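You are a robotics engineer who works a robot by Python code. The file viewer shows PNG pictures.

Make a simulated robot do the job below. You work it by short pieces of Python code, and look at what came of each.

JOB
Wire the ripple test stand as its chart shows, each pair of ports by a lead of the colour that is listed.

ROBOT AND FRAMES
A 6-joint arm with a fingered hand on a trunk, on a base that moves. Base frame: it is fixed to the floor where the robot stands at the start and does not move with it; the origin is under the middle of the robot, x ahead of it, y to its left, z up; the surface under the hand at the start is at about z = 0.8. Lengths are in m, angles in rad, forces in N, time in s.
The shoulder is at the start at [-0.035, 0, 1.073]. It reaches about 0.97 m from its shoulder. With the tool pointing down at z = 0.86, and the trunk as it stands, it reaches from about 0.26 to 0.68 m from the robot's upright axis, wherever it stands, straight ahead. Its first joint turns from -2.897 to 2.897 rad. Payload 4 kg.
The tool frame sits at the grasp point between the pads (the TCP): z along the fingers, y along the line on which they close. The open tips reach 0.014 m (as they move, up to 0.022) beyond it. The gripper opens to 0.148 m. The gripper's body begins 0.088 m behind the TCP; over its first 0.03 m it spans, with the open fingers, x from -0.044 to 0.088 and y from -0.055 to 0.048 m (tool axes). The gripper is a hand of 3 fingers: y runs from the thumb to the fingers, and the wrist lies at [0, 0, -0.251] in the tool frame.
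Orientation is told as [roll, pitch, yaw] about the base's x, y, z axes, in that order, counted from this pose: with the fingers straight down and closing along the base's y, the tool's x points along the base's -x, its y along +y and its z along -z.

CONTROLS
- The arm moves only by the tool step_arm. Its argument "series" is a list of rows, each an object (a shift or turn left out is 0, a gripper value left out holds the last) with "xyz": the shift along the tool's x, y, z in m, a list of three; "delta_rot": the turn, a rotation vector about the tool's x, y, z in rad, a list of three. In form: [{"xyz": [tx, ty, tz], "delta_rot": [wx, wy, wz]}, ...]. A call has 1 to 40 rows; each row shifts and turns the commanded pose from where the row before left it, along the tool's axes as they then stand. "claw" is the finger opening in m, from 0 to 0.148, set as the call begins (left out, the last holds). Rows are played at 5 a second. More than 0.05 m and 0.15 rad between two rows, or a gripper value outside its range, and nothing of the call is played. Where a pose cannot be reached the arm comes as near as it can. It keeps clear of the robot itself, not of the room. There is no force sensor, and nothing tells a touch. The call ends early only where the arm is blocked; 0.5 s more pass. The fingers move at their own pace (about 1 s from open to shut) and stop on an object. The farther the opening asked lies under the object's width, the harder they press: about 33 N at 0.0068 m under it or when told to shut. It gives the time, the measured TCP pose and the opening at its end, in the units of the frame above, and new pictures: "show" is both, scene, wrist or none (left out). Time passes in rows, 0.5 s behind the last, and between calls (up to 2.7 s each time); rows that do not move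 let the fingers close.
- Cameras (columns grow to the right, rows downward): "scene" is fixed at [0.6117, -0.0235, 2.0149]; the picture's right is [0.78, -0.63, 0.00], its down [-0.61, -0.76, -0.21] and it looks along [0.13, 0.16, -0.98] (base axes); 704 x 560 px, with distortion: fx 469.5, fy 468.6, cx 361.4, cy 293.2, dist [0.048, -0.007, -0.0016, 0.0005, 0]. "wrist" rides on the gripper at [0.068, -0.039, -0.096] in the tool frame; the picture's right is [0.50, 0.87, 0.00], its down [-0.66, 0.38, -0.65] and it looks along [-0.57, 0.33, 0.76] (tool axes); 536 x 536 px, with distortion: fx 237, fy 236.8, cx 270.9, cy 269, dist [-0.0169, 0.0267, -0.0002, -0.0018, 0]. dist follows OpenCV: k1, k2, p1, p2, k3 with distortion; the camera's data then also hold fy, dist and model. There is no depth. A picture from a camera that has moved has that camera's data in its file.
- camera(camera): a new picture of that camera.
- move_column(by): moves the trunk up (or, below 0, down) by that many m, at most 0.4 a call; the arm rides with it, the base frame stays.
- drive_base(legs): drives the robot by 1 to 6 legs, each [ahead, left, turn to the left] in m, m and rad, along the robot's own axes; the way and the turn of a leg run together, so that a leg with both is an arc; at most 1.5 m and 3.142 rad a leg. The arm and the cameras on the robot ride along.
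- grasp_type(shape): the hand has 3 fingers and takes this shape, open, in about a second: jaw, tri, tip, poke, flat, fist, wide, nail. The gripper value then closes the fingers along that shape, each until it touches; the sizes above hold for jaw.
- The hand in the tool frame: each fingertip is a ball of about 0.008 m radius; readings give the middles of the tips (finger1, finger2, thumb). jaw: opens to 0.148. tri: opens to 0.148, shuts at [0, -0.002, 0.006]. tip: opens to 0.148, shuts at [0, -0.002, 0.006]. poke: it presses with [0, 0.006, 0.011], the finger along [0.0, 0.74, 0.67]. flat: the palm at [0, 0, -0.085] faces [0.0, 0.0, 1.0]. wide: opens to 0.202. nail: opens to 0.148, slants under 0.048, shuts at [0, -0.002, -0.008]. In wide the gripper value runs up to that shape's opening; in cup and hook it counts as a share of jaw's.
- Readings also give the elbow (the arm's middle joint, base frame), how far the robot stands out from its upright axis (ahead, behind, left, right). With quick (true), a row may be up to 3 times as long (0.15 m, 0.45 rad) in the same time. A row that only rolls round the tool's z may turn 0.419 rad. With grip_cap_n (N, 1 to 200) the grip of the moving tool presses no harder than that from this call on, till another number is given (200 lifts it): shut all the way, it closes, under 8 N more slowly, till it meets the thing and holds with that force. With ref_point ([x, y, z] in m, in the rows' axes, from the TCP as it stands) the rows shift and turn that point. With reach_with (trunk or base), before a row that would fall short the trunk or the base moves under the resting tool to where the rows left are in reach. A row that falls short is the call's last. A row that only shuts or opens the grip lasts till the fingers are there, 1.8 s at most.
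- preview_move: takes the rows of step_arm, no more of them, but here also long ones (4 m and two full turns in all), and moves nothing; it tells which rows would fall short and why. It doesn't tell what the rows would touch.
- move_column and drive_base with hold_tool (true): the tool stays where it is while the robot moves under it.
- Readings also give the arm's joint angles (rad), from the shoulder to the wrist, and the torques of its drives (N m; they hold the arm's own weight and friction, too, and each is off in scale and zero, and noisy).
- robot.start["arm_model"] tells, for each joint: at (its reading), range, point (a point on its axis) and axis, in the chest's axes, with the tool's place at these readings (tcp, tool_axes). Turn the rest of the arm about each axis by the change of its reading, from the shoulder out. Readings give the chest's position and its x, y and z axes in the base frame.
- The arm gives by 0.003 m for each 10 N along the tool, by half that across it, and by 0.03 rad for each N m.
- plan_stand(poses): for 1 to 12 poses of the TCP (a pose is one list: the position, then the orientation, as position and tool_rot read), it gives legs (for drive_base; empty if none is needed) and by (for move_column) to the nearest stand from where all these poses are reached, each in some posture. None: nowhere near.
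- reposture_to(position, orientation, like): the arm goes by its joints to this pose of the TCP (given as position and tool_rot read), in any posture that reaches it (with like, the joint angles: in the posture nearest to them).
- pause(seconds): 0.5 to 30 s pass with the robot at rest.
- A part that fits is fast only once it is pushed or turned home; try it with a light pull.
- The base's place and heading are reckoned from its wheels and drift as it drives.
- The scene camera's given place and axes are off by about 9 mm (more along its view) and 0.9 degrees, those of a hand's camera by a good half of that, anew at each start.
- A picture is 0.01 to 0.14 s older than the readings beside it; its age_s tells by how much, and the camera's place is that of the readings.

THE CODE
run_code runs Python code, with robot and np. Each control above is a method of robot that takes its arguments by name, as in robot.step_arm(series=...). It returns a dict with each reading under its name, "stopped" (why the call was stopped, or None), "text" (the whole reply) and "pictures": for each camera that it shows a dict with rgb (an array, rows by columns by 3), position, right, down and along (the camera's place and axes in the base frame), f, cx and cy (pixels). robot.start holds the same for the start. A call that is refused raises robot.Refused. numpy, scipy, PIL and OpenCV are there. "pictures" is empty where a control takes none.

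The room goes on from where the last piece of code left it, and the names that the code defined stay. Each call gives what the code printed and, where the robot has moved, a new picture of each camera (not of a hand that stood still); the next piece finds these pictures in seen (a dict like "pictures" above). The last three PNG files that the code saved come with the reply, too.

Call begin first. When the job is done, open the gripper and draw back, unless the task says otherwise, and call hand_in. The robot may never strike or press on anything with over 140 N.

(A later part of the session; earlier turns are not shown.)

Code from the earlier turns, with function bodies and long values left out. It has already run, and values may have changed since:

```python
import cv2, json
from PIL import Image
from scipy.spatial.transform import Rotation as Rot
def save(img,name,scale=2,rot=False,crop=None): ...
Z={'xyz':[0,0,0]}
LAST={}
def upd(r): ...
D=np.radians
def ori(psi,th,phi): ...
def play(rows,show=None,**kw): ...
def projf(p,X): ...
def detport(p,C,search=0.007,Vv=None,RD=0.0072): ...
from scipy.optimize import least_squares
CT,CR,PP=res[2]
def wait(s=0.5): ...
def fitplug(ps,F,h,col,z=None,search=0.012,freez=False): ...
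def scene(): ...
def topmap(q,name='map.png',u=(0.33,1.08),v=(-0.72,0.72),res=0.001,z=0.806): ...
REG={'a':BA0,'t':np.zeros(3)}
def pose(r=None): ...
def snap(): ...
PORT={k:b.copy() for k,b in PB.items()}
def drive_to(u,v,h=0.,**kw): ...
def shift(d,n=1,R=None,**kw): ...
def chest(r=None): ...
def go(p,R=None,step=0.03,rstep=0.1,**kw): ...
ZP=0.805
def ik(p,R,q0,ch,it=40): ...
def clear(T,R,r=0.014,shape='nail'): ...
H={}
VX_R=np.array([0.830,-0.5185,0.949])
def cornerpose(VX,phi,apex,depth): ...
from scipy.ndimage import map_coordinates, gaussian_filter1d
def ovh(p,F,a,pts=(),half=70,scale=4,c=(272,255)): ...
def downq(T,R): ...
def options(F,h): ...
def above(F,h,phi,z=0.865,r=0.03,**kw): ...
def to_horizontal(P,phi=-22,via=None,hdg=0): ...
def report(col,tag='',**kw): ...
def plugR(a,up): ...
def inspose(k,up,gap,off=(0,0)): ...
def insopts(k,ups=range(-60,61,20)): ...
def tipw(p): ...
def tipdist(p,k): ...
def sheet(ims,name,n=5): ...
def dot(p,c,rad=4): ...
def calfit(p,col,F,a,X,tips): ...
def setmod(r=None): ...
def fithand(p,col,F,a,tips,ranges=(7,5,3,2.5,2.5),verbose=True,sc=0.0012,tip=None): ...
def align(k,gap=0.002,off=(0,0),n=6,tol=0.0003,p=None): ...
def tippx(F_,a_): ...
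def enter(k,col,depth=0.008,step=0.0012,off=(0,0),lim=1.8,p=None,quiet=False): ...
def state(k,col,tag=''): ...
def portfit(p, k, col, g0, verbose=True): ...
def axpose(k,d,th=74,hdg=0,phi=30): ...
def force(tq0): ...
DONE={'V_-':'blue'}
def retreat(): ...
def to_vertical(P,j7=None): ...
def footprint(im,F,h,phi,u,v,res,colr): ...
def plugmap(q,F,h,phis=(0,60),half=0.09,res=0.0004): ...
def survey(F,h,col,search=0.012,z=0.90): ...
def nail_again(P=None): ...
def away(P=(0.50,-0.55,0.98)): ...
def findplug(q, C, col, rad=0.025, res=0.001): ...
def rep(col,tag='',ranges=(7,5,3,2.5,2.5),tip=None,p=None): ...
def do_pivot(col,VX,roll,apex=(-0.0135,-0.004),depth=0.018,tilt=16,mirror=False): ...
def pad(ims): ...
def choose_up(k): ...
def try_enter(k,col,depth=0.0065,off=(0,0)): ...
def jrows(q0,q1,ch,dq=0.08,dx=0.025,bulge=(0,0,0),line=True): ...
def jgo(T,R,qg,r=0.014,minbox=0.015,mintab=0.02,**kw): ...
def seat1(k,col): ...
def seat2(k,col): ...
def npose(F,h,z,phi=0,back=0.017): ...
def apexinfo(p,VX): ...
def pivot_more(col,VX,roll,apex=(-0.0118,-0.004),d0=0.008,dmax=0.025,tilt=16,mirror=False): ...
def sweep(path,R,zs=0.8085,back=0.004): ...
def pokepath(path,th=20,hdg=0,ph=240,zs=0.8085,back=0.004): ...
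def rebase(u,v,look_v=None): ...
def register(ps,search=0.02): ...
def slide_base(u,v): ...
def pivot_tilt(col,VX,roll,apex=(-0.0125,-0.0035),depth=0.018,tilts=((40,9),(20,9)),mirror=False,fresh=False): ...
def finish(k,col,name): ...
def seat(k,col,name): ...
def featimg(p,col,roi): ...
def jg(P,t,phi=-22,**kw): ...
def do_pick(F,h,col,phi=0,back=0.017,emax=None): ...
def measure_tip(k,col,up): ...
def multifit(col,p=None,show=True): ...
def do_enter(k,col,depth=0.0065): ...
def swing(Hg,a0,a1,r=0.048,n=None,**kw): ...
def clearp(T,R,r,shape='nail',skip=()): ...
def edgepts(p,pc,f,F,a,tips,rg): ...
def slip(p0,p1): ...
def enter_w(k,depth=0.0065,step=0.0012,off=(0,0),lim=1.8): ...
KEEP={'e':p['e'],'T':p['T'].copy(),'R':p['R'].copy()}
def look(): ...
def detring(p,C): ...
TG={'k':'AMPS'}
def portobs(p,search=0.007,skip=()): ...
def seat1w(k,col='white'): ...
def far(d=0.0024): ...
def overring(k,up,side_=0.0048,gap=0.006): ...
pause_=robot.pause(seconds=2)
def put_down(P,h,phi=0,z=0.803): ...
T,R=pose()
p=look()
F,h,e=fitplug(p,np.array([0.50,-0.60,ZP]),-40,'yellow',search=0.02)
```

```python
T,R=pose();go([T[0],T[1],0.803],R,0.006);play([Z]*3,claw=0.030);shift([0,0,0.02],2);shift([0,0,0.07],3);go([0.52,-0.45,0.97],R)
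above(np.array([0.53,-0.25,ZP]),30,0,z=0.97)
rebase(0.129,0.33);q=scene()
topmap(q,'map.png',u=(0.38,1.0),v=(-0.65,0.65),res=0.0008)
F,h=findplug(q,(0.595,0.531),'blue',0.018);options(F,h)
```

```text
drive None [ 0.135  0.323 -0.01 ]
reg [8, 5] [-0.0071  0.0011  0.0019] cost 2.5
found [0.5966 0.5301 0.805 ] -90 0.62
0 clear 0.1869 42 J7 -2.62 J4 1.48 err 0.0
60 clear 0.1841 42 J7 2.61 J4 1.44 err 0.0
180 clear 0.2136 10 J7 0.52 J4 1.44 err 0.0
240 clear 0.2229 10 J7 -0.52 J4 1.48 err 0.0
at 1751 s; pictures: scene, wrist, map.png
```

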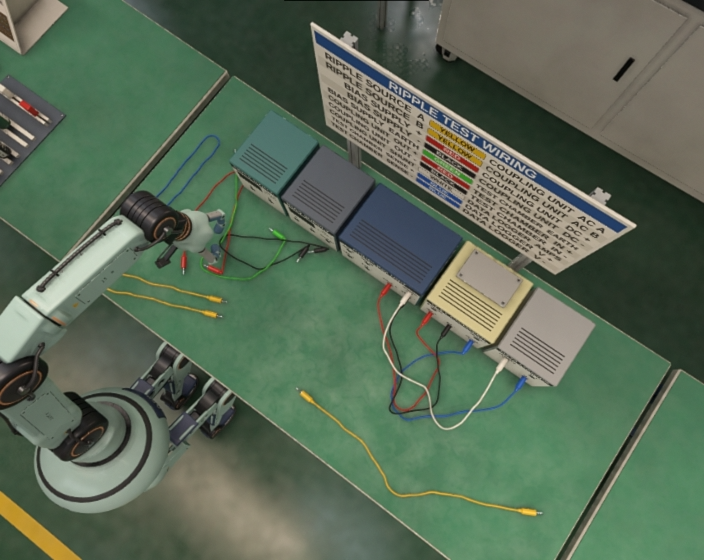

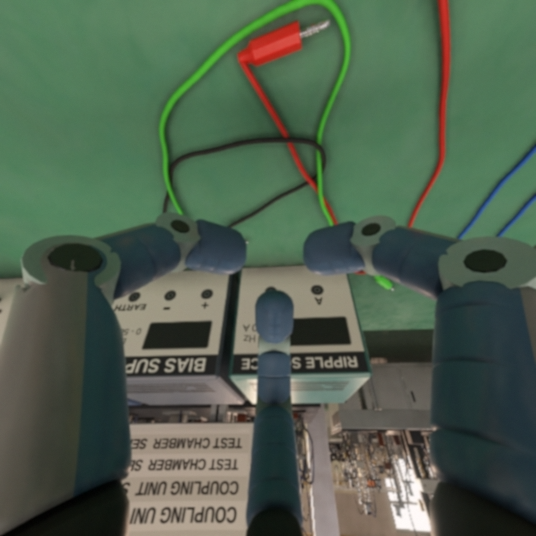

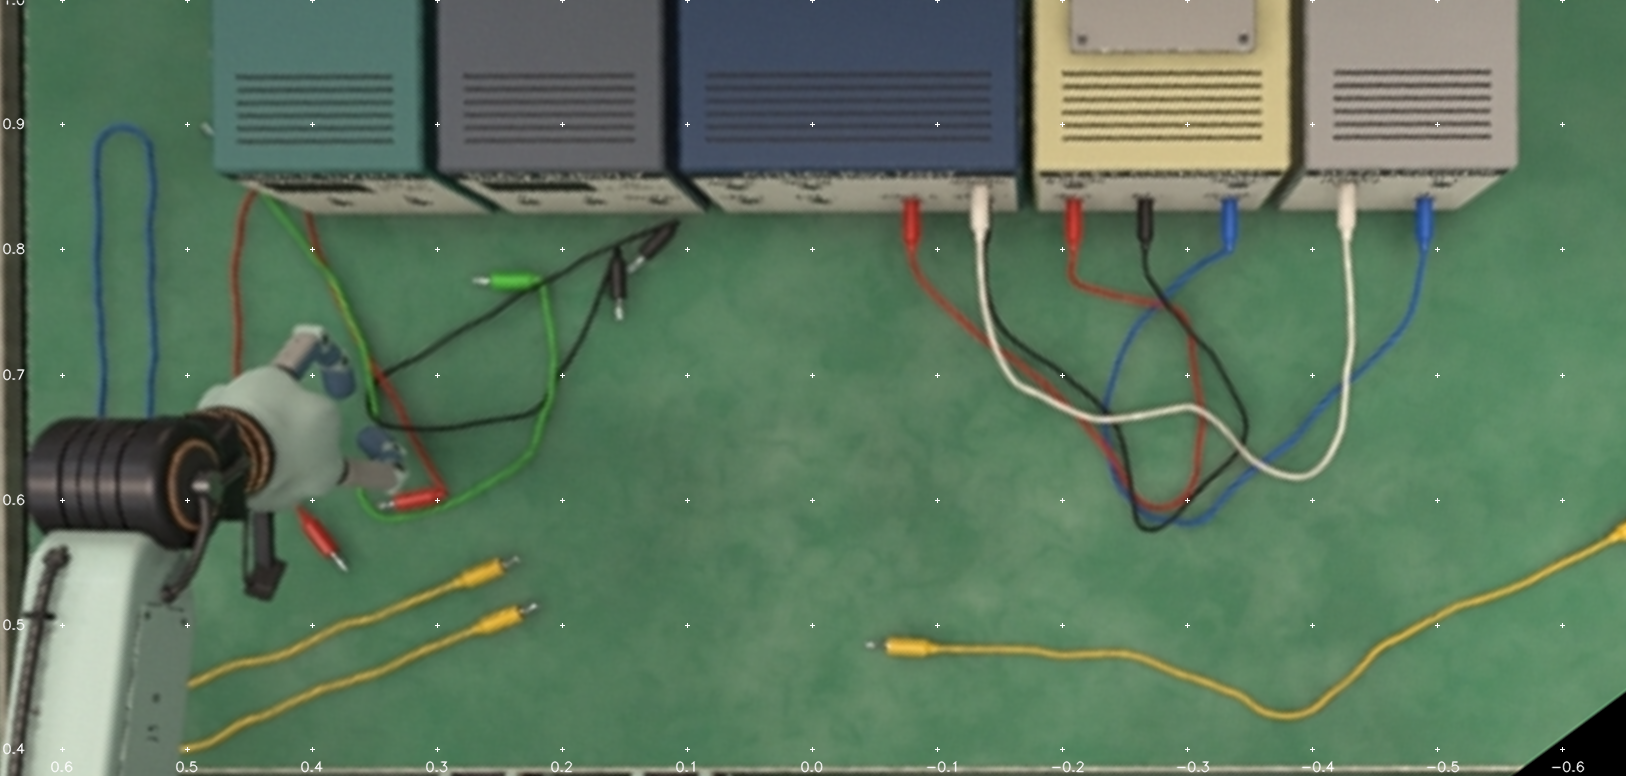

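```python
F,h=np.array([0.5785,0.531,ZP]),180.
o=do_pick(F,h,'blue',0);shift([0,0,0.03],3);p=rep('blue','held');o.append(ovh(p,H['Ft'],H['at'],half=55,scale=3,c=(275,258)));sheet(o,'pick.png',4)
to_horizontal([0.68,0.48,1.08],phi=-22,via=[0.60,0.51,0.96])
for P,t in [((0.69,0.47,1.25),100),((0.68,0.47,1.42),108),((0.67,0.46,1.54),115)]:
    go(P,ori(0,t,-22),0.02)
print(LAST['opening'],pose()[0]);upd(robot.pause(seconds=2));None
```

```text
plug [0.5786 0.5319 0.805 ] 180.0 res 0.064 moved [0.0001 0.0009] ports 0 clear 0.222
down [-0.0004 -0.0007  0.0012] [ 0.0165 -0.0033 -0.0053]
held 0.0155 [[0.011, 0.0068, -0.0102], [-0.0127, 0.0069, -0.0093], [0.0004, -0.0164, -0.0079]]
held F [19.8 -5.1 -9.7] beta 93 az 0 cross [23.9 -5.1] ahead -4.1 mad 0.23 0.94 open 0.0158 ports 0
goto err [ 0.0007 -0.0029 -0.0005] 0.008
goto err [0.0013 0.0014 0.0025] 0.007
0.016 [0.6713 0.4614 1.5425]
at 1781 s; pictures: scene, wrist, pick.png
```

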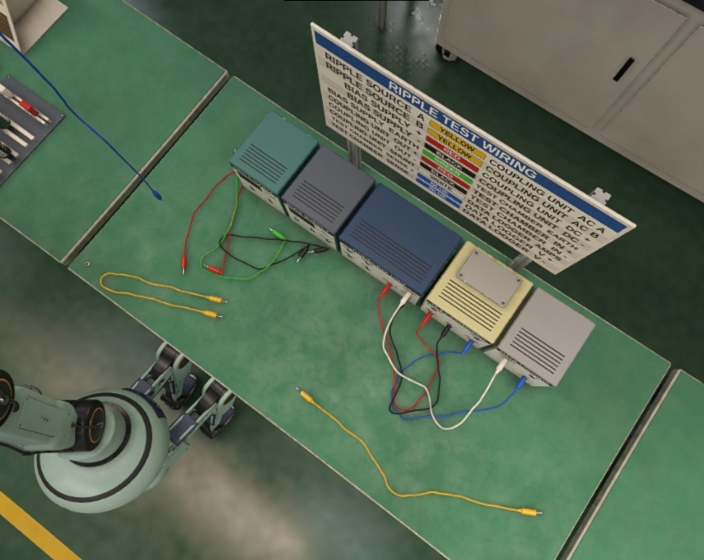

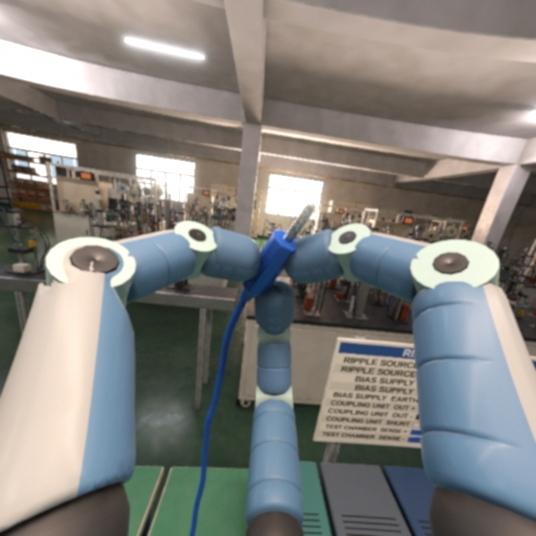

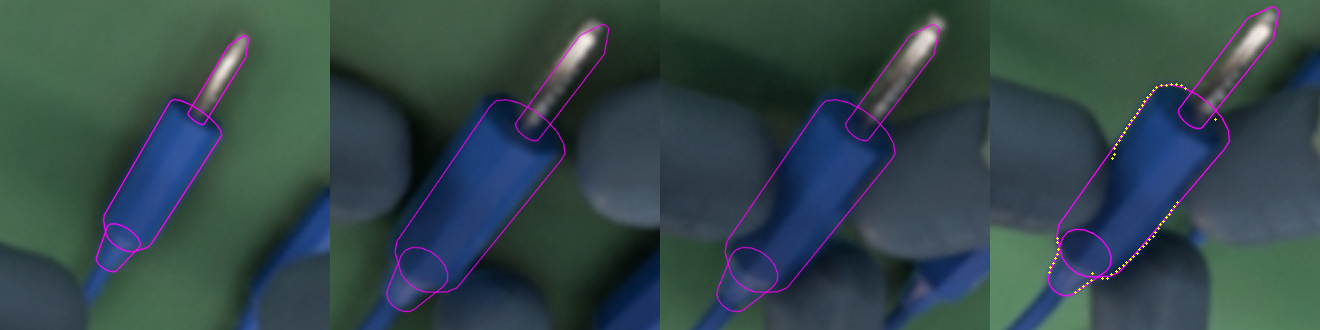

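```python
drive_to(0.129,-0.13);upd(robot.pause(seconds=6));T,R=pose();print(T)
jg((0.66,T[1]-0.01,1.45),110)
drive_to(0.129,-0.19);T,R=pose();jg((0.665,T[1]-0.02,1.39),106)
drive_to(0.129,-0.25);T,R=pose();print(T)
for P,t in [((0.67,-0.17,1.29),100),((0.69,-0.27,1.17),95),((0.70,-0.30,1.02),85)]: jg(P,t)
wait();register([snap()],0.014)
jg((0.72,-0.46,0.99),90);p=rep('blue','held')
o=do_pivot('blue',VX_R,-22);sheet(o,'piv.png',3)
print(clear(*inspose('V_+',20,0.0),0.013))
```

```text
drive None [ 0.129 -0.124 -0.004]
[0.669  0.0068 1.5417]
drive None [ 0.133 -0.191 -0.007]
drive None [ 0.124 -0.248 -0.014]
[ 0.6598 -0.1491  1.3909]
reg [1] [0.001  0.0047 0.0022] cost 0.5
held F [19.8 -4.8 -8.2] beta 93 az 0 cross [18.7 -4.8] ahead 1.1 mad 0.22 0.93 open 0.0157 ports 0
apex [-12.6  -3.7 -17.9]
piv1 F [15.3 -6.3  1.9] beta 36 az -19 cross [ 8.1 -3.9] ahead 12.9 mad 0.3 0.99 open 0.0105 ports 0
piv2 F [15.1 -5.9  2. ] beta 33 az -13 cross [ 8.5 -4.4] ahead 12.5 mad 0.26 0.99 open 0.01 ports 1
free F [15.  -5.9  2.2] beta 33 az -14 cross [ 8.1 -4.2] ahead 12.8 mad 0.33 1.0 open 0.01 ports 1
(np.float64(0.0157), 2, np.float64(0.0669), 14)
at 1822 s; pictures: scene, wrist, piv.png
```

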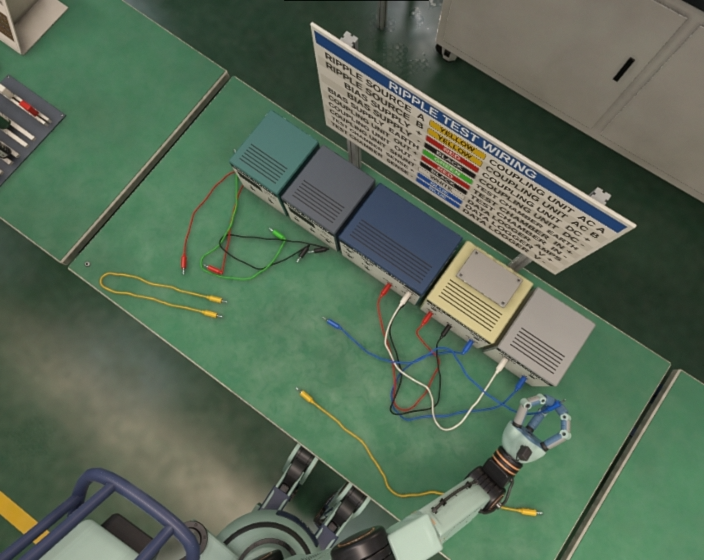

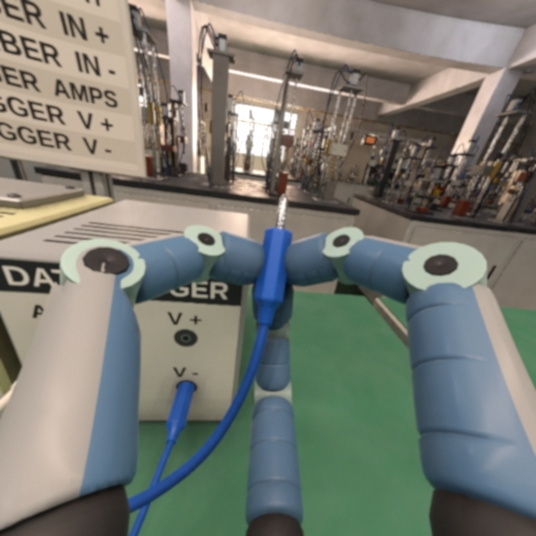

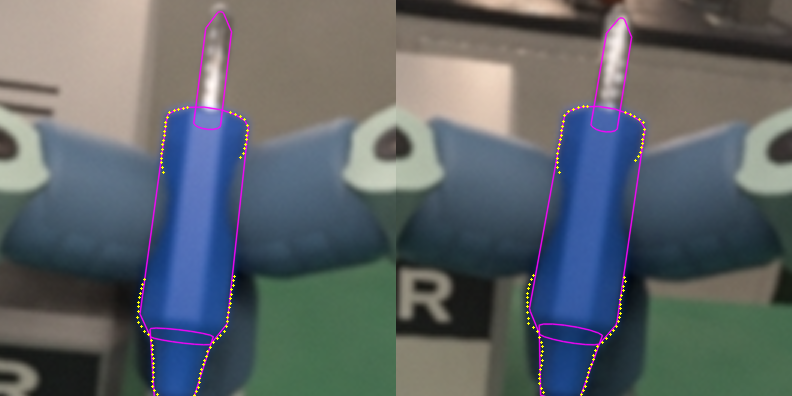

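```python
def choose_up(k):
    best=None;ch=chest();q0=np.array(LAST['joint angles']);L=[]
    for up in range(-10,66,5):
        T,R=inspose(k,up,0.0);c=clear(T,R,0.013);cp=min(clearp(*inspose(k,up,g),0.016)[0] for g in(0.0,-0.012))
        for j5 in(-0.8,0,0.8,1.5):
            q,e=ik(T,R,[q0[0],0.3,0,1.8,j5,-0.5,1.05-j5],ch)
            if e<1e-3 and q[5]<0 and abs(q[4])<2.2 and abs(q[6])<2.8:
                sc=min((c[2]-0.006)/0.012,(-q[5]-0.1)/0.25,cp/0.012,1.0)-abs(up-22)/300;L.append((up,round(cp*1e3)))
                if best is None or sc>best[0]: best=(sc,up,q,c[2],cp)
                break
    print('up',best[1],best[2][4:].round(2),'tab',best[3],'plugs',best[4],'| ax',clearp(*axpose(k,0.02,76),0.022));H['ups']=L;return best[1],best[2]
choose_up('V_+');print(H['ups'])
save(scene()['rgb'],'s.png',5,crop=(360,290,600,470))
```

```text
up 35 [ 0.5  -0.41  0.46] tab 0.0591 plugs 0.0165 | ax (0.0172, 'AMPS', 16)
[(5, 2), (10, 3), (15, 5), (20, 8), (25, 12), (30, 16), (35, 16), (40, 14), (45, 11), (50, 8), (55, 6), (60, 4), (65, 2)]
at 1822 s; pictures: s.png
```

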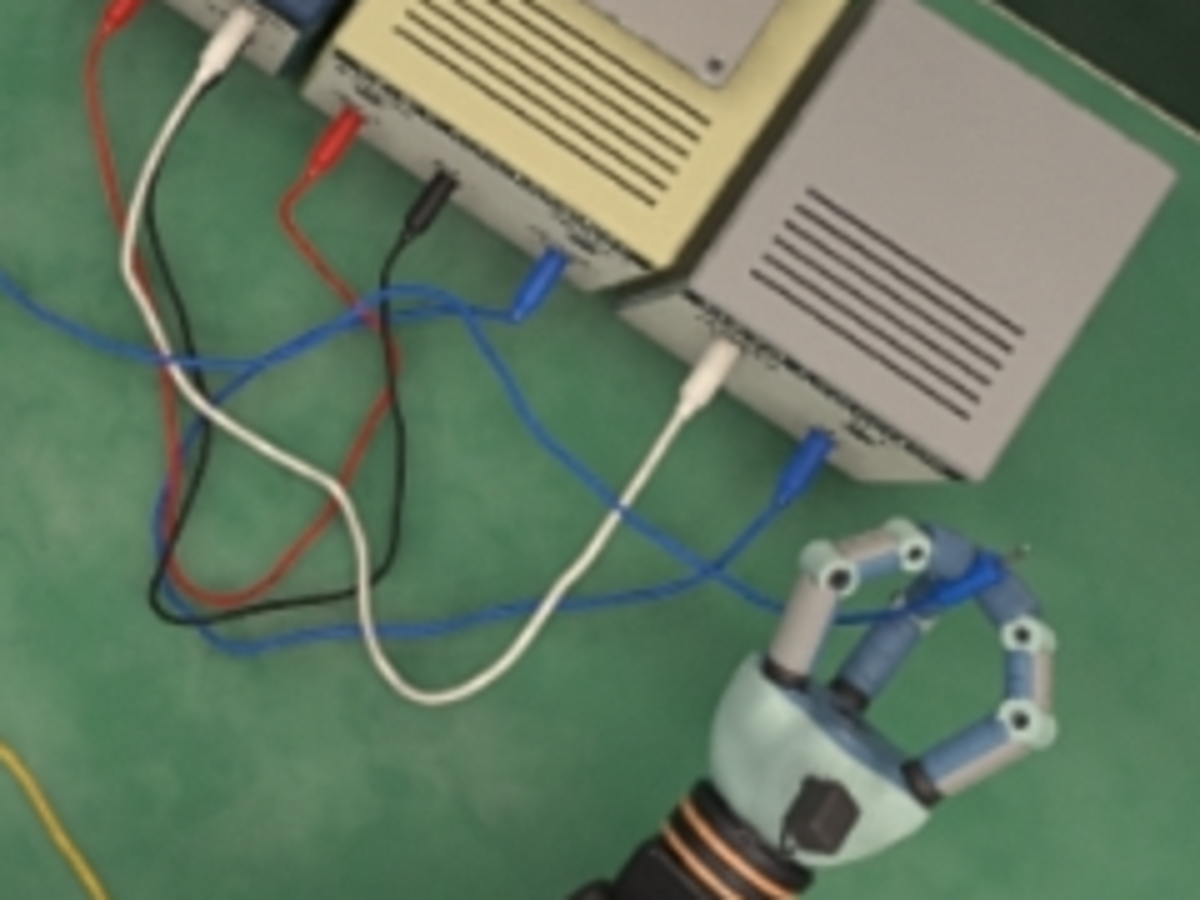

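```python
from scipy.spatial.transform import Slerp
def pathp(A,B,r,n=12):
    sl=Slerp([0,1],Rot.from_matrix([A[1],B[1]]));return min((clearp(A[0]+(B[0]-A[0])*s,sl(s).as_matrix(),r) for s in np.linspace(0,1,n)),key=lambda x:x[0])
k='V_+';TG['k']=k
for up in(30,35):
    A=inspose(k,up,0.035);A=(A[0]+[0,0,0.025],A[1])
    print(up,pathp(A,inspose(k,up,0.013),0.013),pathp(inspose(k,up,0.013),inspose(k,up,-0.012),0.013),pathp(inspose(k,up,-0.002),axpose(k,0.029,76),0.022),pathp(axpose(k,0.029,76),axpose(k,0.02,76),0.026))
    T,R=inspose(k,up,0);print('cam',T+R@CT)
ims=do_enter(k,'blue');sheet(ims,'ina.png',6);print(H['depth'])
```

```text
30 (0.0199, 'V_-', 14) (0.0162, 'AMPS', 16) (0.0177, 'AMPS', 16) (0.0165, 'AMPS', 15)
cam [ 0.7664 -0.395   0.9419]
35 (0.0172, 'V_-', 14) (0.0164, 'V_-', 14) (0.0161, 'V_-', 13) (0.0165, 'AMPS', 15)
cam [ 0.7664 -0.3912  0.9347]
up 35 [ 0.5  -0.41  0.46] tab 0.0591 plugs 0.0165 | ax (0.0172, 'AMPS', 16)
near F [15.9 -7.   1.7] beta 38 az -19 cross [ 8.5 -4.5] ahead 12.8 mad 0.19 0.9 open 0.0097 ports 1
glint-model [ 0.7 -0.9] strength 11.1 True
tip F [14.9 -5.3  2.5] beta 32 az -14 cross [ 8.2 -3.6] ahead 13.0 mad 0.26 0.9 open 0.0098 ports 0
re-aim 5.839951565691625
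aligned 2 [-1.3 -0.1 -0. ] ang [0.1 0.2] ports []
resisted at [-0.7 -0.2 -0.6] steps 2
-0.0006879226570901675
at 1834 s; pictures: scene, wrist, ina.png
```

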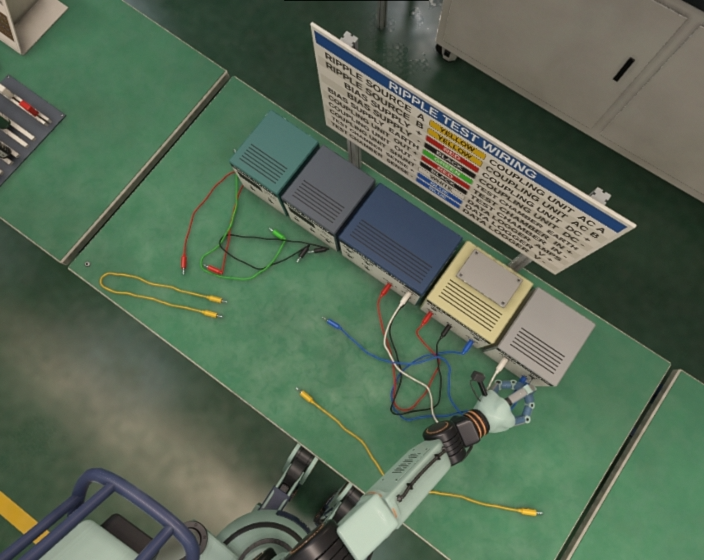

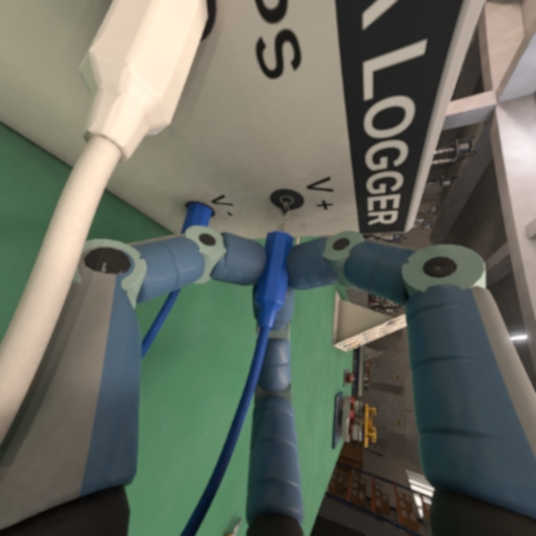

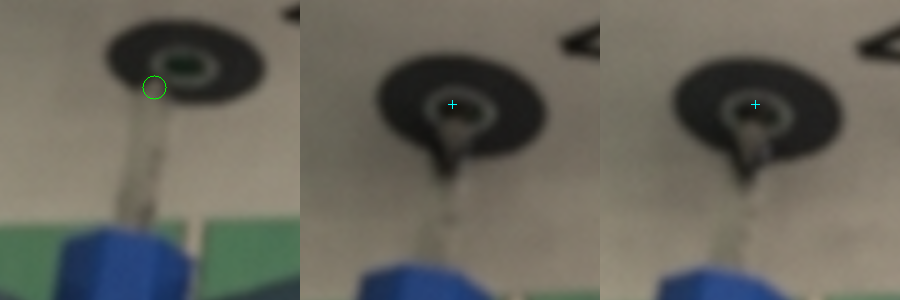

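```python
p1=snap();shift([-0.004,0,0],2);p2=snap()
def detring(p,C,dbg=False):
    g=p['rgb'].astype(float).mean(2);C=C.copy();an=np.radians(np.arange(0,360,10));rs=np.arange(0.004,0.0120,0.0001);dirs=np.c_[0*an,np.cos(an),np.sin(an)]
    uv=projf(p,C)[0]
    if (C-p['position'])@p['along']<0.03 or uv.min()<25 or uv.max()>510: return None
    C0=C.copy()
    for it in range(5):
        c=projf(p,C)[0];d=projf(p,C+dirs*0.007)-c;m=(d@np.array([-0.15,1]))/np.linalg.norm(d,axis=1)<0.8;pts=[]
        for e in dirs[m]:
            q=projf(p,C+rs[:,None]*e);pr=map_coordinates(g,[q[:,1],q[:,0]],order=1);lo,hi=pr[:35].min(),pr[-30:].max()
            if hi<60 or lo>0.6*hi: continue
            j0=pr[:35].argmin();j=j0+np.argmax(pr[j0:]>(lo+hi)/2)
            if j>0: pts.append(C+e*(rs[j]-0.0001*(pr[j]-(lo+hi)/2)/max(pr[j]-pr[j-1],1e-6)))
        if dbg: print(len(pts),m.sum())
        if len(pts)<12: return None
        P=np.array(pts)[:,1:];s=least_squares(lambda x:np.r_[(np.linalg.norm(P-x[:2],axis=1)-x[2])/0.0002,(x[2]-0.0078)/0.0002],[C[1],C[2],0.0078],loss='cauchy' if it>1 else 'soft_l1',x_scale=0.001);C[1:]=s.x[:2]
        if dbg: print(C-C0,s.x[2],np.median(np.abs(s.fun)))
    if np.median(np.abs(s.fun))>1.2 or np.linalg.norm(C-C0)>0.006 or len(pts)<16: return None
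    return projf(p,C)[0],s.x[2],C
print(detring(p1,PORT[k],True));print(detring(p2,PORT[k],True));print(detport(p2,PORT[k]),np.linalg.norm(p2['T']-PORT[k]),TG,DONE)
```

```text
7 30
None
12 30
[ 0.     -0.0058 -0.0012] 0.00814459676509508 0.4717919471086771
31 31
[ 0.     -0.0062 -0.0013] 0.008297943005351558 0.17687211877227305
31 31
[ 0.     -0.0062 -0.0013] 0.008302161944409312 0.16851384491310337
31 31
[ 0.     -0.0062 -0.0013] 0.00830215309517843 0.16874857507821317
31 31
[ 0.     -0.0062 -0.0013] 0.008302152796538578 0.16875334001472275
None
None 0.037024103563823255 {'k': 'V_+'} {'V_-': 'blue', 'SEN-': 'blue', 'OUT+': 'red', 'IN_+': 'red', 'IN_-': 'black', 'OUT-': 'black', 'AMPS': 'white', 'SHUNT': 'white'}
at 1835 s; pictures: scene, wrist
```

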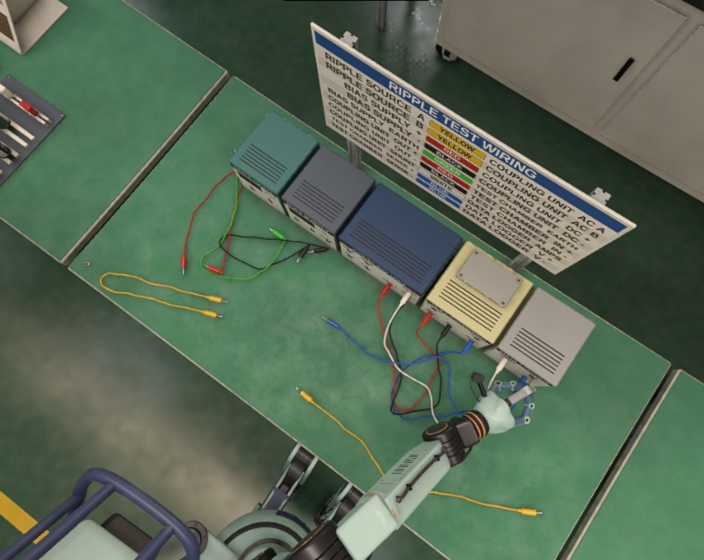

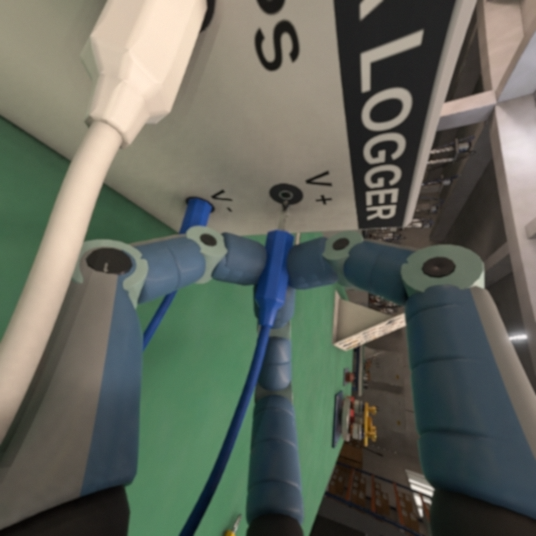

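```python
shift([-0.02,0,0.005],3);wait();ps=[snap()];shift([-0.04,0,0.04],3);TG['k']=None
for P in[(0.70,-0.40,0.97),(0.70,-0.28,0.97),(0.70,-0.12,0.97)]:
    jg(P,78,-25);wait();ps.append(snap())
register(ps,0.012);print(REG)
p=look();print(p['nport'],p['e'])
```

```text
reg [1, 3, 4, 7] [-0.0038 -0.0026  0.0006] cost 15.0
{'a': np.float64(0.2396130655130471), 't': array([0.0044, 0.0071, 0.    ])}
7 [ 0.0009 -0.0006 -0.0022  0.0002 -0.0001  0.0007]
at 1849 s; pictures: scene, wrist
```

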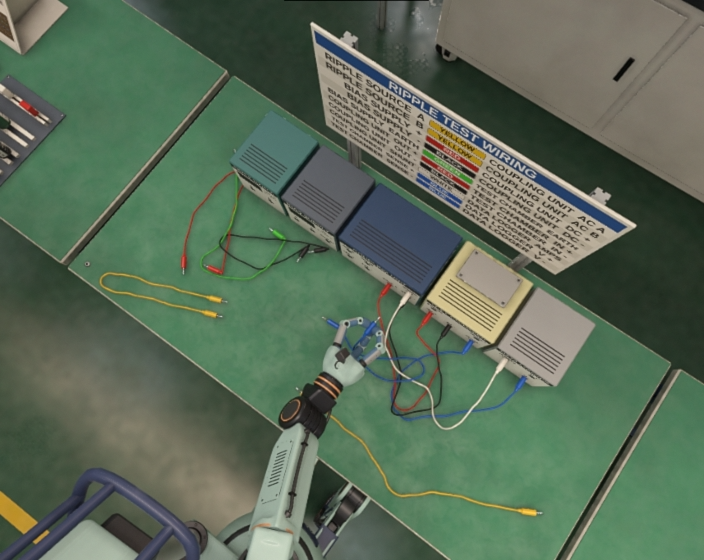

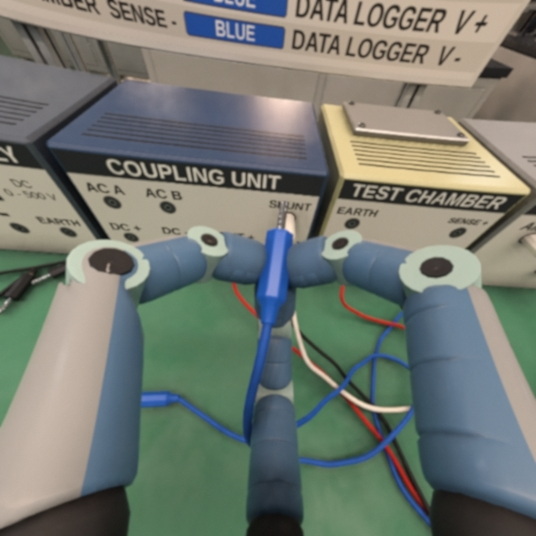

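```python
jg((0.70,-0.30,1.0),80,-22);jg((0.72,-0.48,0.98),85,0);p=rep('blue','held');TG['k']=k
ims=do_enter(k,'blue');sheet(ims,'ina.png',6);print(H['depth'],KEEP['e'])
```

```text
held F [14.  -4.8  3.6] beta 28 az -15 cross [ 7.9 -3.2] ahead 13.6 mad 0.33 1.0 open 0.0068 ports 1
up 25 [-0.06 -0.37  1.15] tab 0.0647 plugs 0.013 | ax (0.0172, 'AMPS', 16)
near F [14.  -5.   3.5] beta 28 az -16 cross [ 7.9 -3.2] ahead 13.6 mad 0.23 1.0 open 0.0067 ports 1
glint-model [-0.3 -0.3] strength 14.8 True
tip F [13.8 -5.   3.6] beta 28 az -17 cross [ 7.7 -3.1] ahead 13.7 mad 0.3 1.0 open 0.0067 ports 1
aligned 4 [-2.6  0.6  0.7] ang [-0.2 -0.3] ports ['V_+']
resisted at [6.2 0.1 0.2] steps 6
0.006198679034760346 [-0.0002  0.     -0.0004 -0.      0.      0.    ]
at 1866 s; pictures: scene, wrist, ina.png
```

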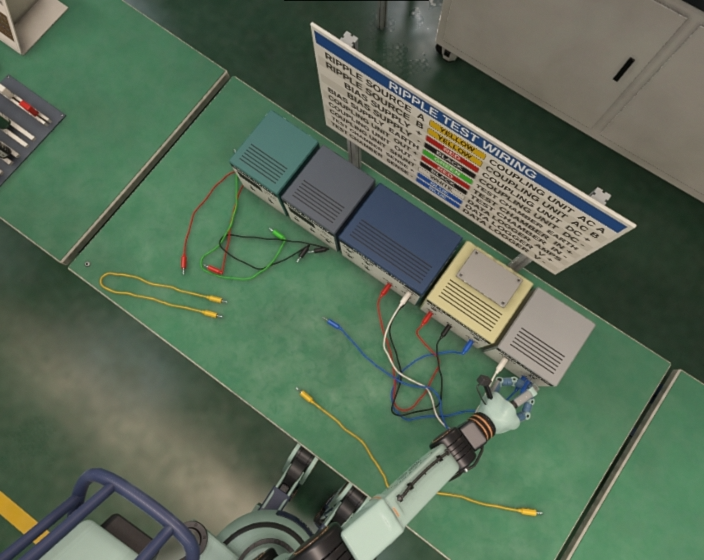

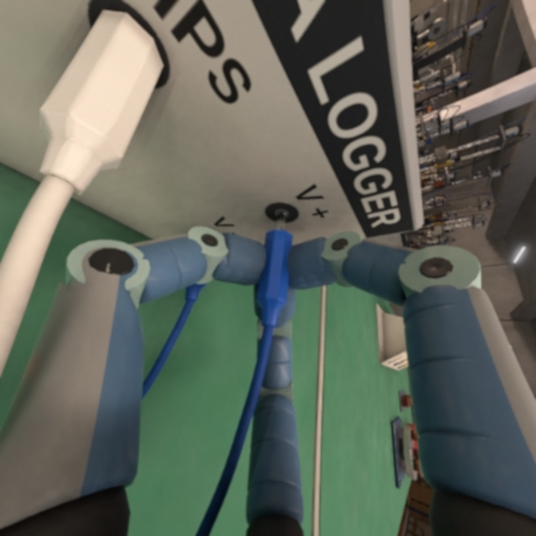

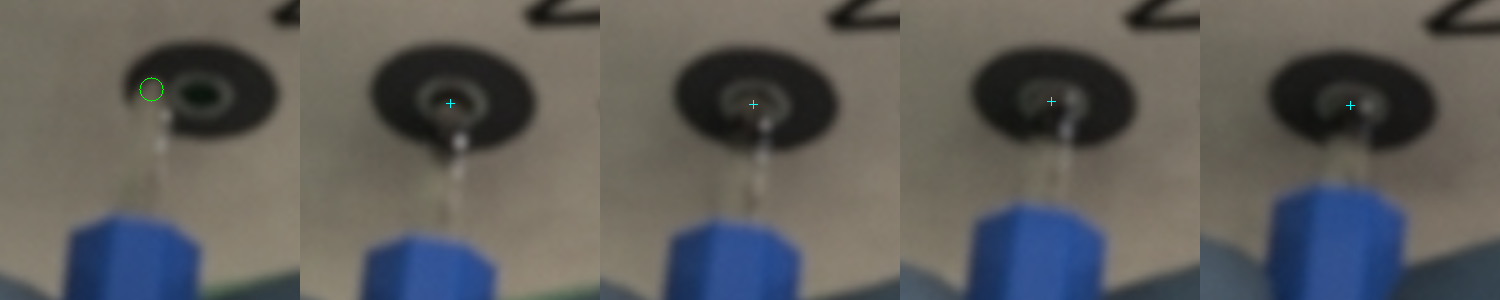

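```python
TG['k']=None;seat(k,'blue','in')
to_vertical([0.60,-0.32,0.99]);q=scene()
F,h=findplug(q,(0.655,-0.02),'blue',0.04);options(F,h)
Image.fromarray(plugmap(q,F,h,phis=(0,),half=0.12)).save('pm.png')
```

```text
gap,clr [(11.9, 12.3), (11.6, 11.1), (8.7, 7.9), (7.3, 6.1), (7.8, 4.6), (7.4, 1.5)]
V_+ gap 8.3 lean [-3.2 -1.4] n 124 / 124 mad 0.22 ports 0
push (moved,F) [(-0.1, 7), (1.8, 10), (2.7, 11), (3.7, 14), (6.7, 13), (8.0, 15), (8.5, 18)] g0 8.3 clr 0.0082
pull 6.2 [-4.6  0.9  0.3]
found [ 0.6681 -0.0131  0.805 ] 87 0.1
0 clear 0.1107 21 J7 0.48 J4 1.06 err 0.0
60 clear 0.1014 10 J7 -0.56 J4 1.11 err 0.0
180 clear 0.1014 16 J7 -2.65 J4 1.11 err 0.0
240 clear 0.0541 42 J7 2.58 J4 1.06 err 0.0
at 1894 s; pictures: scene, wrist, inb.png, pm.png
```

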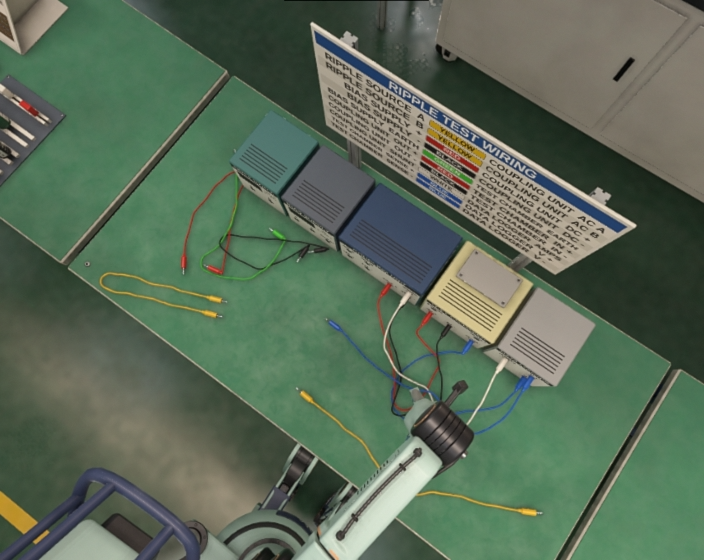

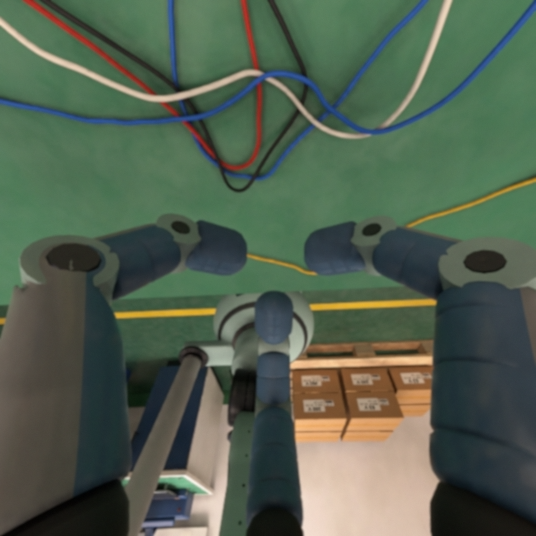

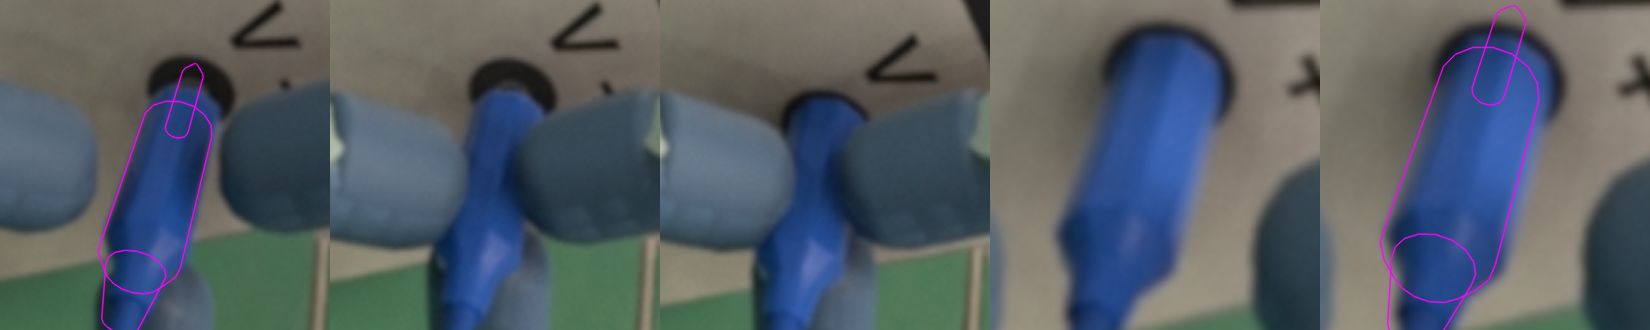

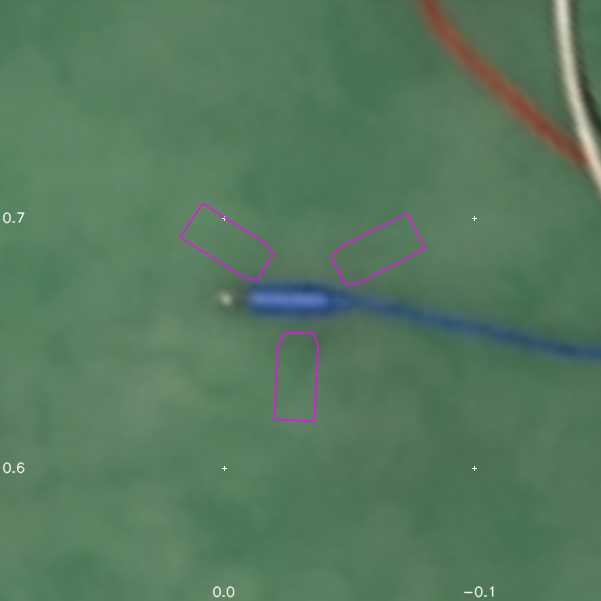

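```python
cp=[clearp(*cornerpose(VX_R,-22,(-0.0135,-0.004),d),0.014) for d in(-0.035,0,0.018)];print(cp)
T,R=cornerpose(VX_R,-22,(-0.0135,-0.004),0.018);R2=Rot.from_rotvec(R@np.cross([0,0,1],[.98,-.19,0])*D(16)).as_matrix()@R;print(clearp(T,R2,0.014))
assert min(c[0] for c in cp)>0.005
o=do_pick(F,h,'blue',0);shift([0,0,0.03],3)
to_horizontal([0.72,-0.47,1.0],phi=-22,via=[0.62,-0.15,0.98])
o+=[cv2.resize(x,(330,330)) for x in do_pivot('blue',VX_R,-22)];sheet(o,'piv.png',5)
print(clear(*inspose('SEN+',20,0.0),0.013));choose_up('SEN+');print(H['ups'])
```

```text
[(0.0459, 'V_+', 8), (0.0404, 'V_+', 10), (0.0404, 'V_+', 10)]
(0.0175, 'V_+', 25)
plug [ 0.667  -0.0115  0.805 ] 88.1 res 0.072 moved [-0.0012  0.0017] ports 1 clear 0.1116
down [-0.0009 -0.0006  0.0005] [ 0.0176 -0.0031 -0.006 ]
held 0.0163 [[0.0124, 0.0066, -0.0093], [-0.0129, 0.0077, -0.0092], [-0.0002, -0.0167, -0.0093]]
apex [-14.2  -3.9 -18.1]
piv1 F [20.3 -4.  -0.5] beta 60 az -5 cross [ 6.3 -2.8] ahead 16.1 mad 0.15 1.0 open 0.0153 ports 0
piv2 F [19.4 -4.3  1. ] beta 56 az -7 cross [ 5.1 -2.6] ahead 17.2 mad 0.17 0.95 open 0.0147 ports 0
free F [19.4 -4.3  0.8] beta 56 az -6 cross [ 5.6 -2.7] ahead 16.7 mad 0.21 0.95 open 0.0147 ports 0
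(np.float64(0.0088), 2, np.float64(0.0652), 14)
up 20 [ 2.04 -0.78 -0.89] tab 0.0652 plugs 0.0218 | ax (0.0212, 'IN_-', 15)
[(20, 22), (25, 17), (30, 14), (35, 12), (40, 10), (45, 9), (50, 6), (55, 4), (60, 3), (65, 1)]
at 1930 s; pictures: scene, wrist, piv.png
```

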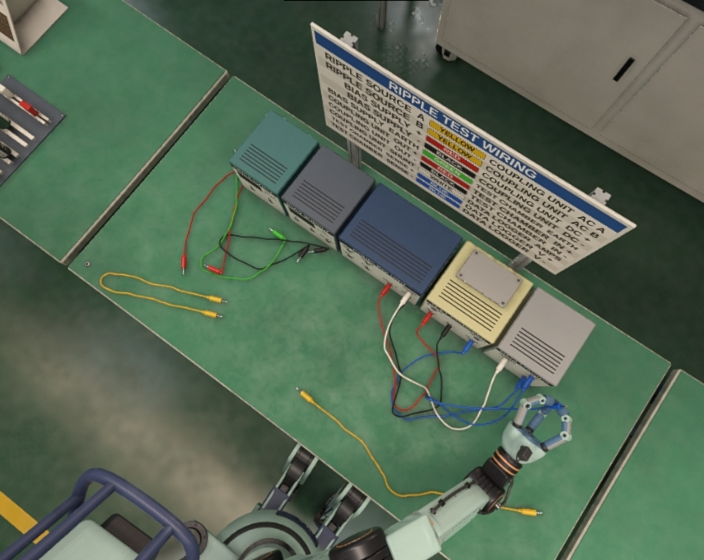

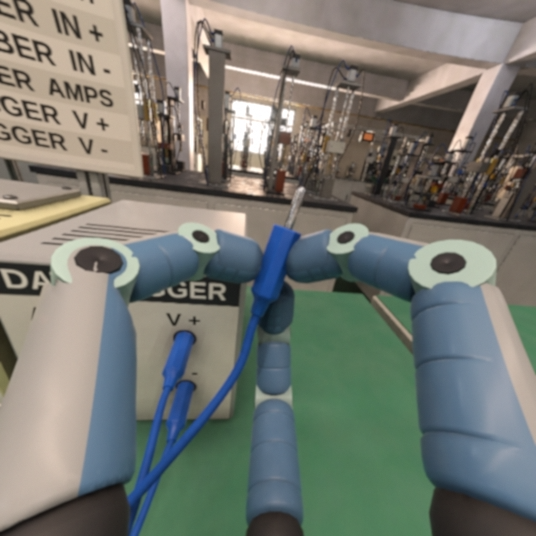

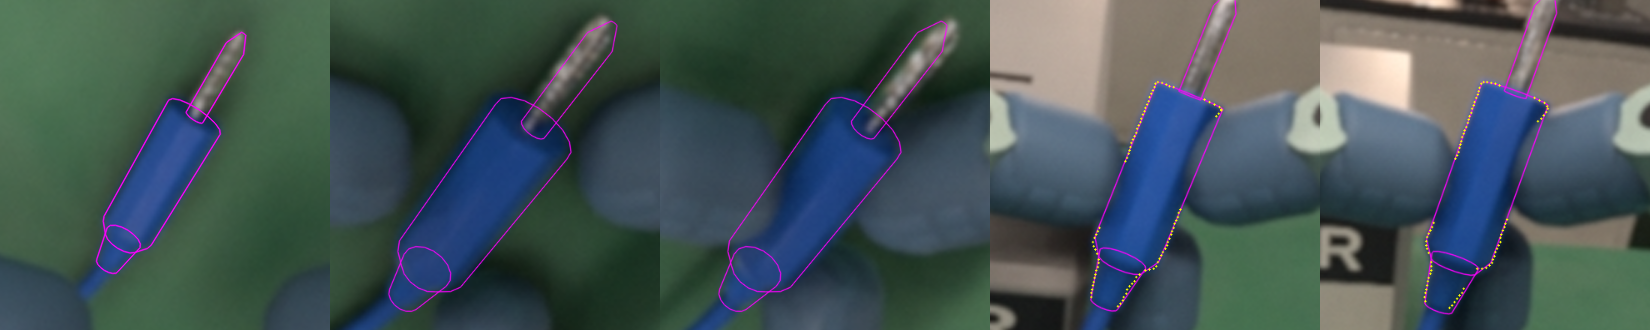

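```python
o=pivot_tilt('blue',VX_R,-22,apex=(-0.012,-0.0035),depth=0.019,tilts=((30,8),(10,8)));sheet(o,'piv.png',3)
print(clear(*inspose('SEN+',20,0.0),0.013));choose_up('SEN+');print(H['ups'])
```

```text
piv1 F [20.  -4.6  1. ] beta 53 az -8 cross [ 7.3 -2.9] ahead 15.9 mad 0.21 1.0 open 0.0135 ports 0
   apex [-11.6  -3.1 -18.9] behind front 37.2 off axis 3.9 clr 0.0009
tilt F [18.7 -5.4  2.5] beta 47 az -15 cross [ 7.1 -2.3] ahead 16.3 mad 0.25 1.0 open 0.0135 ports 0
   apex [-10.3  -1.5 -19.5] behind front 36.3 off axis 5.0 clr 0.0002
tilt F [18.6 -5.9  2.6] beta 46 az -15 cross [ 7.5 -3. ] ahead 16.0 mad 0.28 1.0 open 0.0129 ports 0
   apex [ -9.5  -2.5 -21.6] behind front 37.0 off axis 4.4 clr 0.0018
free F [18.  -5.7  3.8] beta 43 az -15 cross [ 6.7 -2.7] ahead 17.0 mad 0.22 0.99 open 0.0112 ports 0
depth free 0.0163
(np.float64(0.0163), 2, np.float64(0.0655), 14)
up 20 [ 1.57 -0.57 -0.32] tab 0.0655 plugs 0.0201 | ax (0.0212, 'IN_-', 15)
[(5, 23), (10, 25), (15, 24), (20, 20), (25, 16), (30, 13), (35, 11), (40, 10), (45, 10), (50, 8), (55, 5), (60, 3), (65, 1)]
at 1941 s; pictures: scene, wrist, piv.png
```

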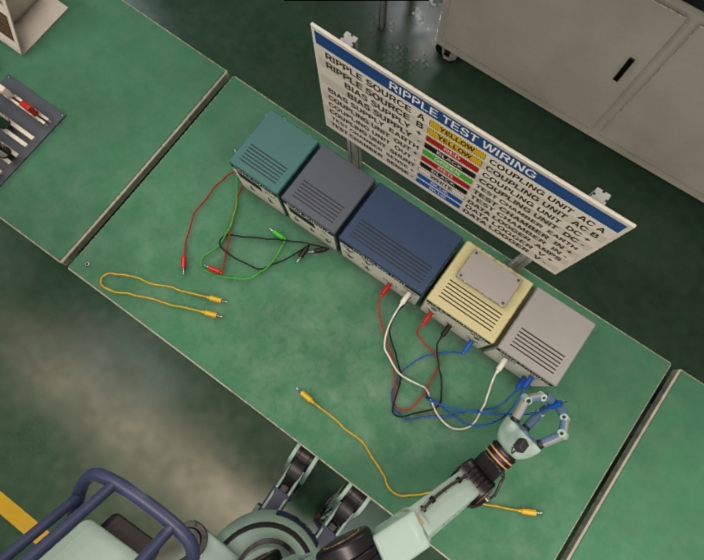

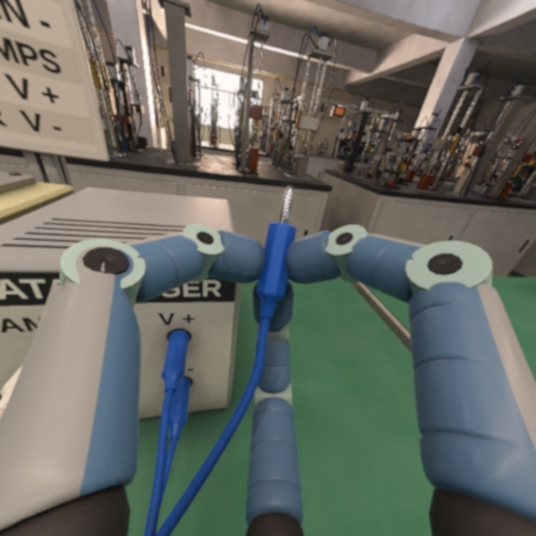

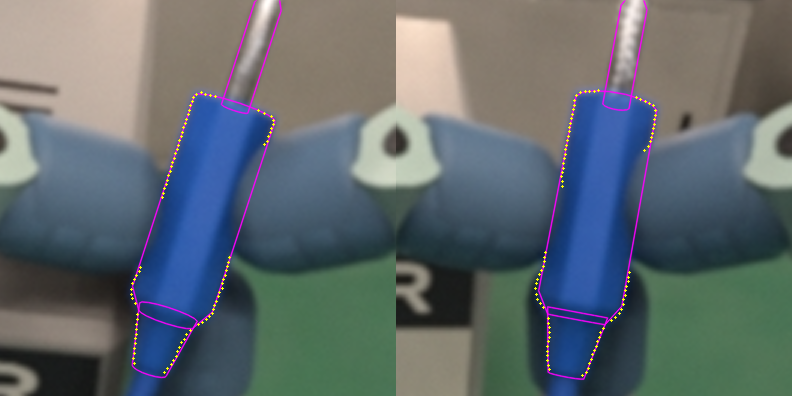

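```python
go([0.73,-0.50,1.01],pose()[1],0.02);jg((0.72,-0.33,0.99),85,30);k='SEN+';TG['k']=k
ims=do_enter(k,'blue');sheet(ims,'ina.png',6);print(H['depth'])
if H['depth']>0.0045:
    TG['k']=None;seat(k,'blue','in')
```

```text
up 20 [ 1.58 -0.57 -0.32] tab 0.0655 plugs 0.0201 | ax (0.0212, 'IN_-', 15)
near F [17.3 -5.4  4.5] beta 39 az -15 cross [ 7.4 -2.7] ahead 16.6 mad 0.2 1.0 open 0.0107 ports 1
glint-model [-0.3  1. ] strength 18.4 True
tip F [17.5 -5.4  4.4] beta 37 az -14 cross [ 8.2 -3. ] ahead 16.1 mad 0.35 0.99 open 0.0107 ports 1
aligned 1 [-1.7 -0.2  0.1] ang [-1.6 -0.9] ports ['SEN+']
resisted at [ 5.4 -0.2  0.5] steps 6
0.005426100029280678
gap,clr [(13.3, 13.0), (12.2, 11.1), (8.7, 8.1), (7.1, 6.3)]
SEN+ gap 7.4 lean [-0.8  2.1] n 126 / 126 mad 0.34 ports 1
push (moved,F) [(1.1, 6), (2.3, 8), (2.9, 14), (4.3, 16), (6.8, 12), (9.5, 11), (9.6, 15), (10.0, 21)] g0 7.4 clr 0.0047
pull 6.9 [-3.8  0.6  1.6]
at 1979 s; pictures: scene, wrist, ina.png, inb.png
```

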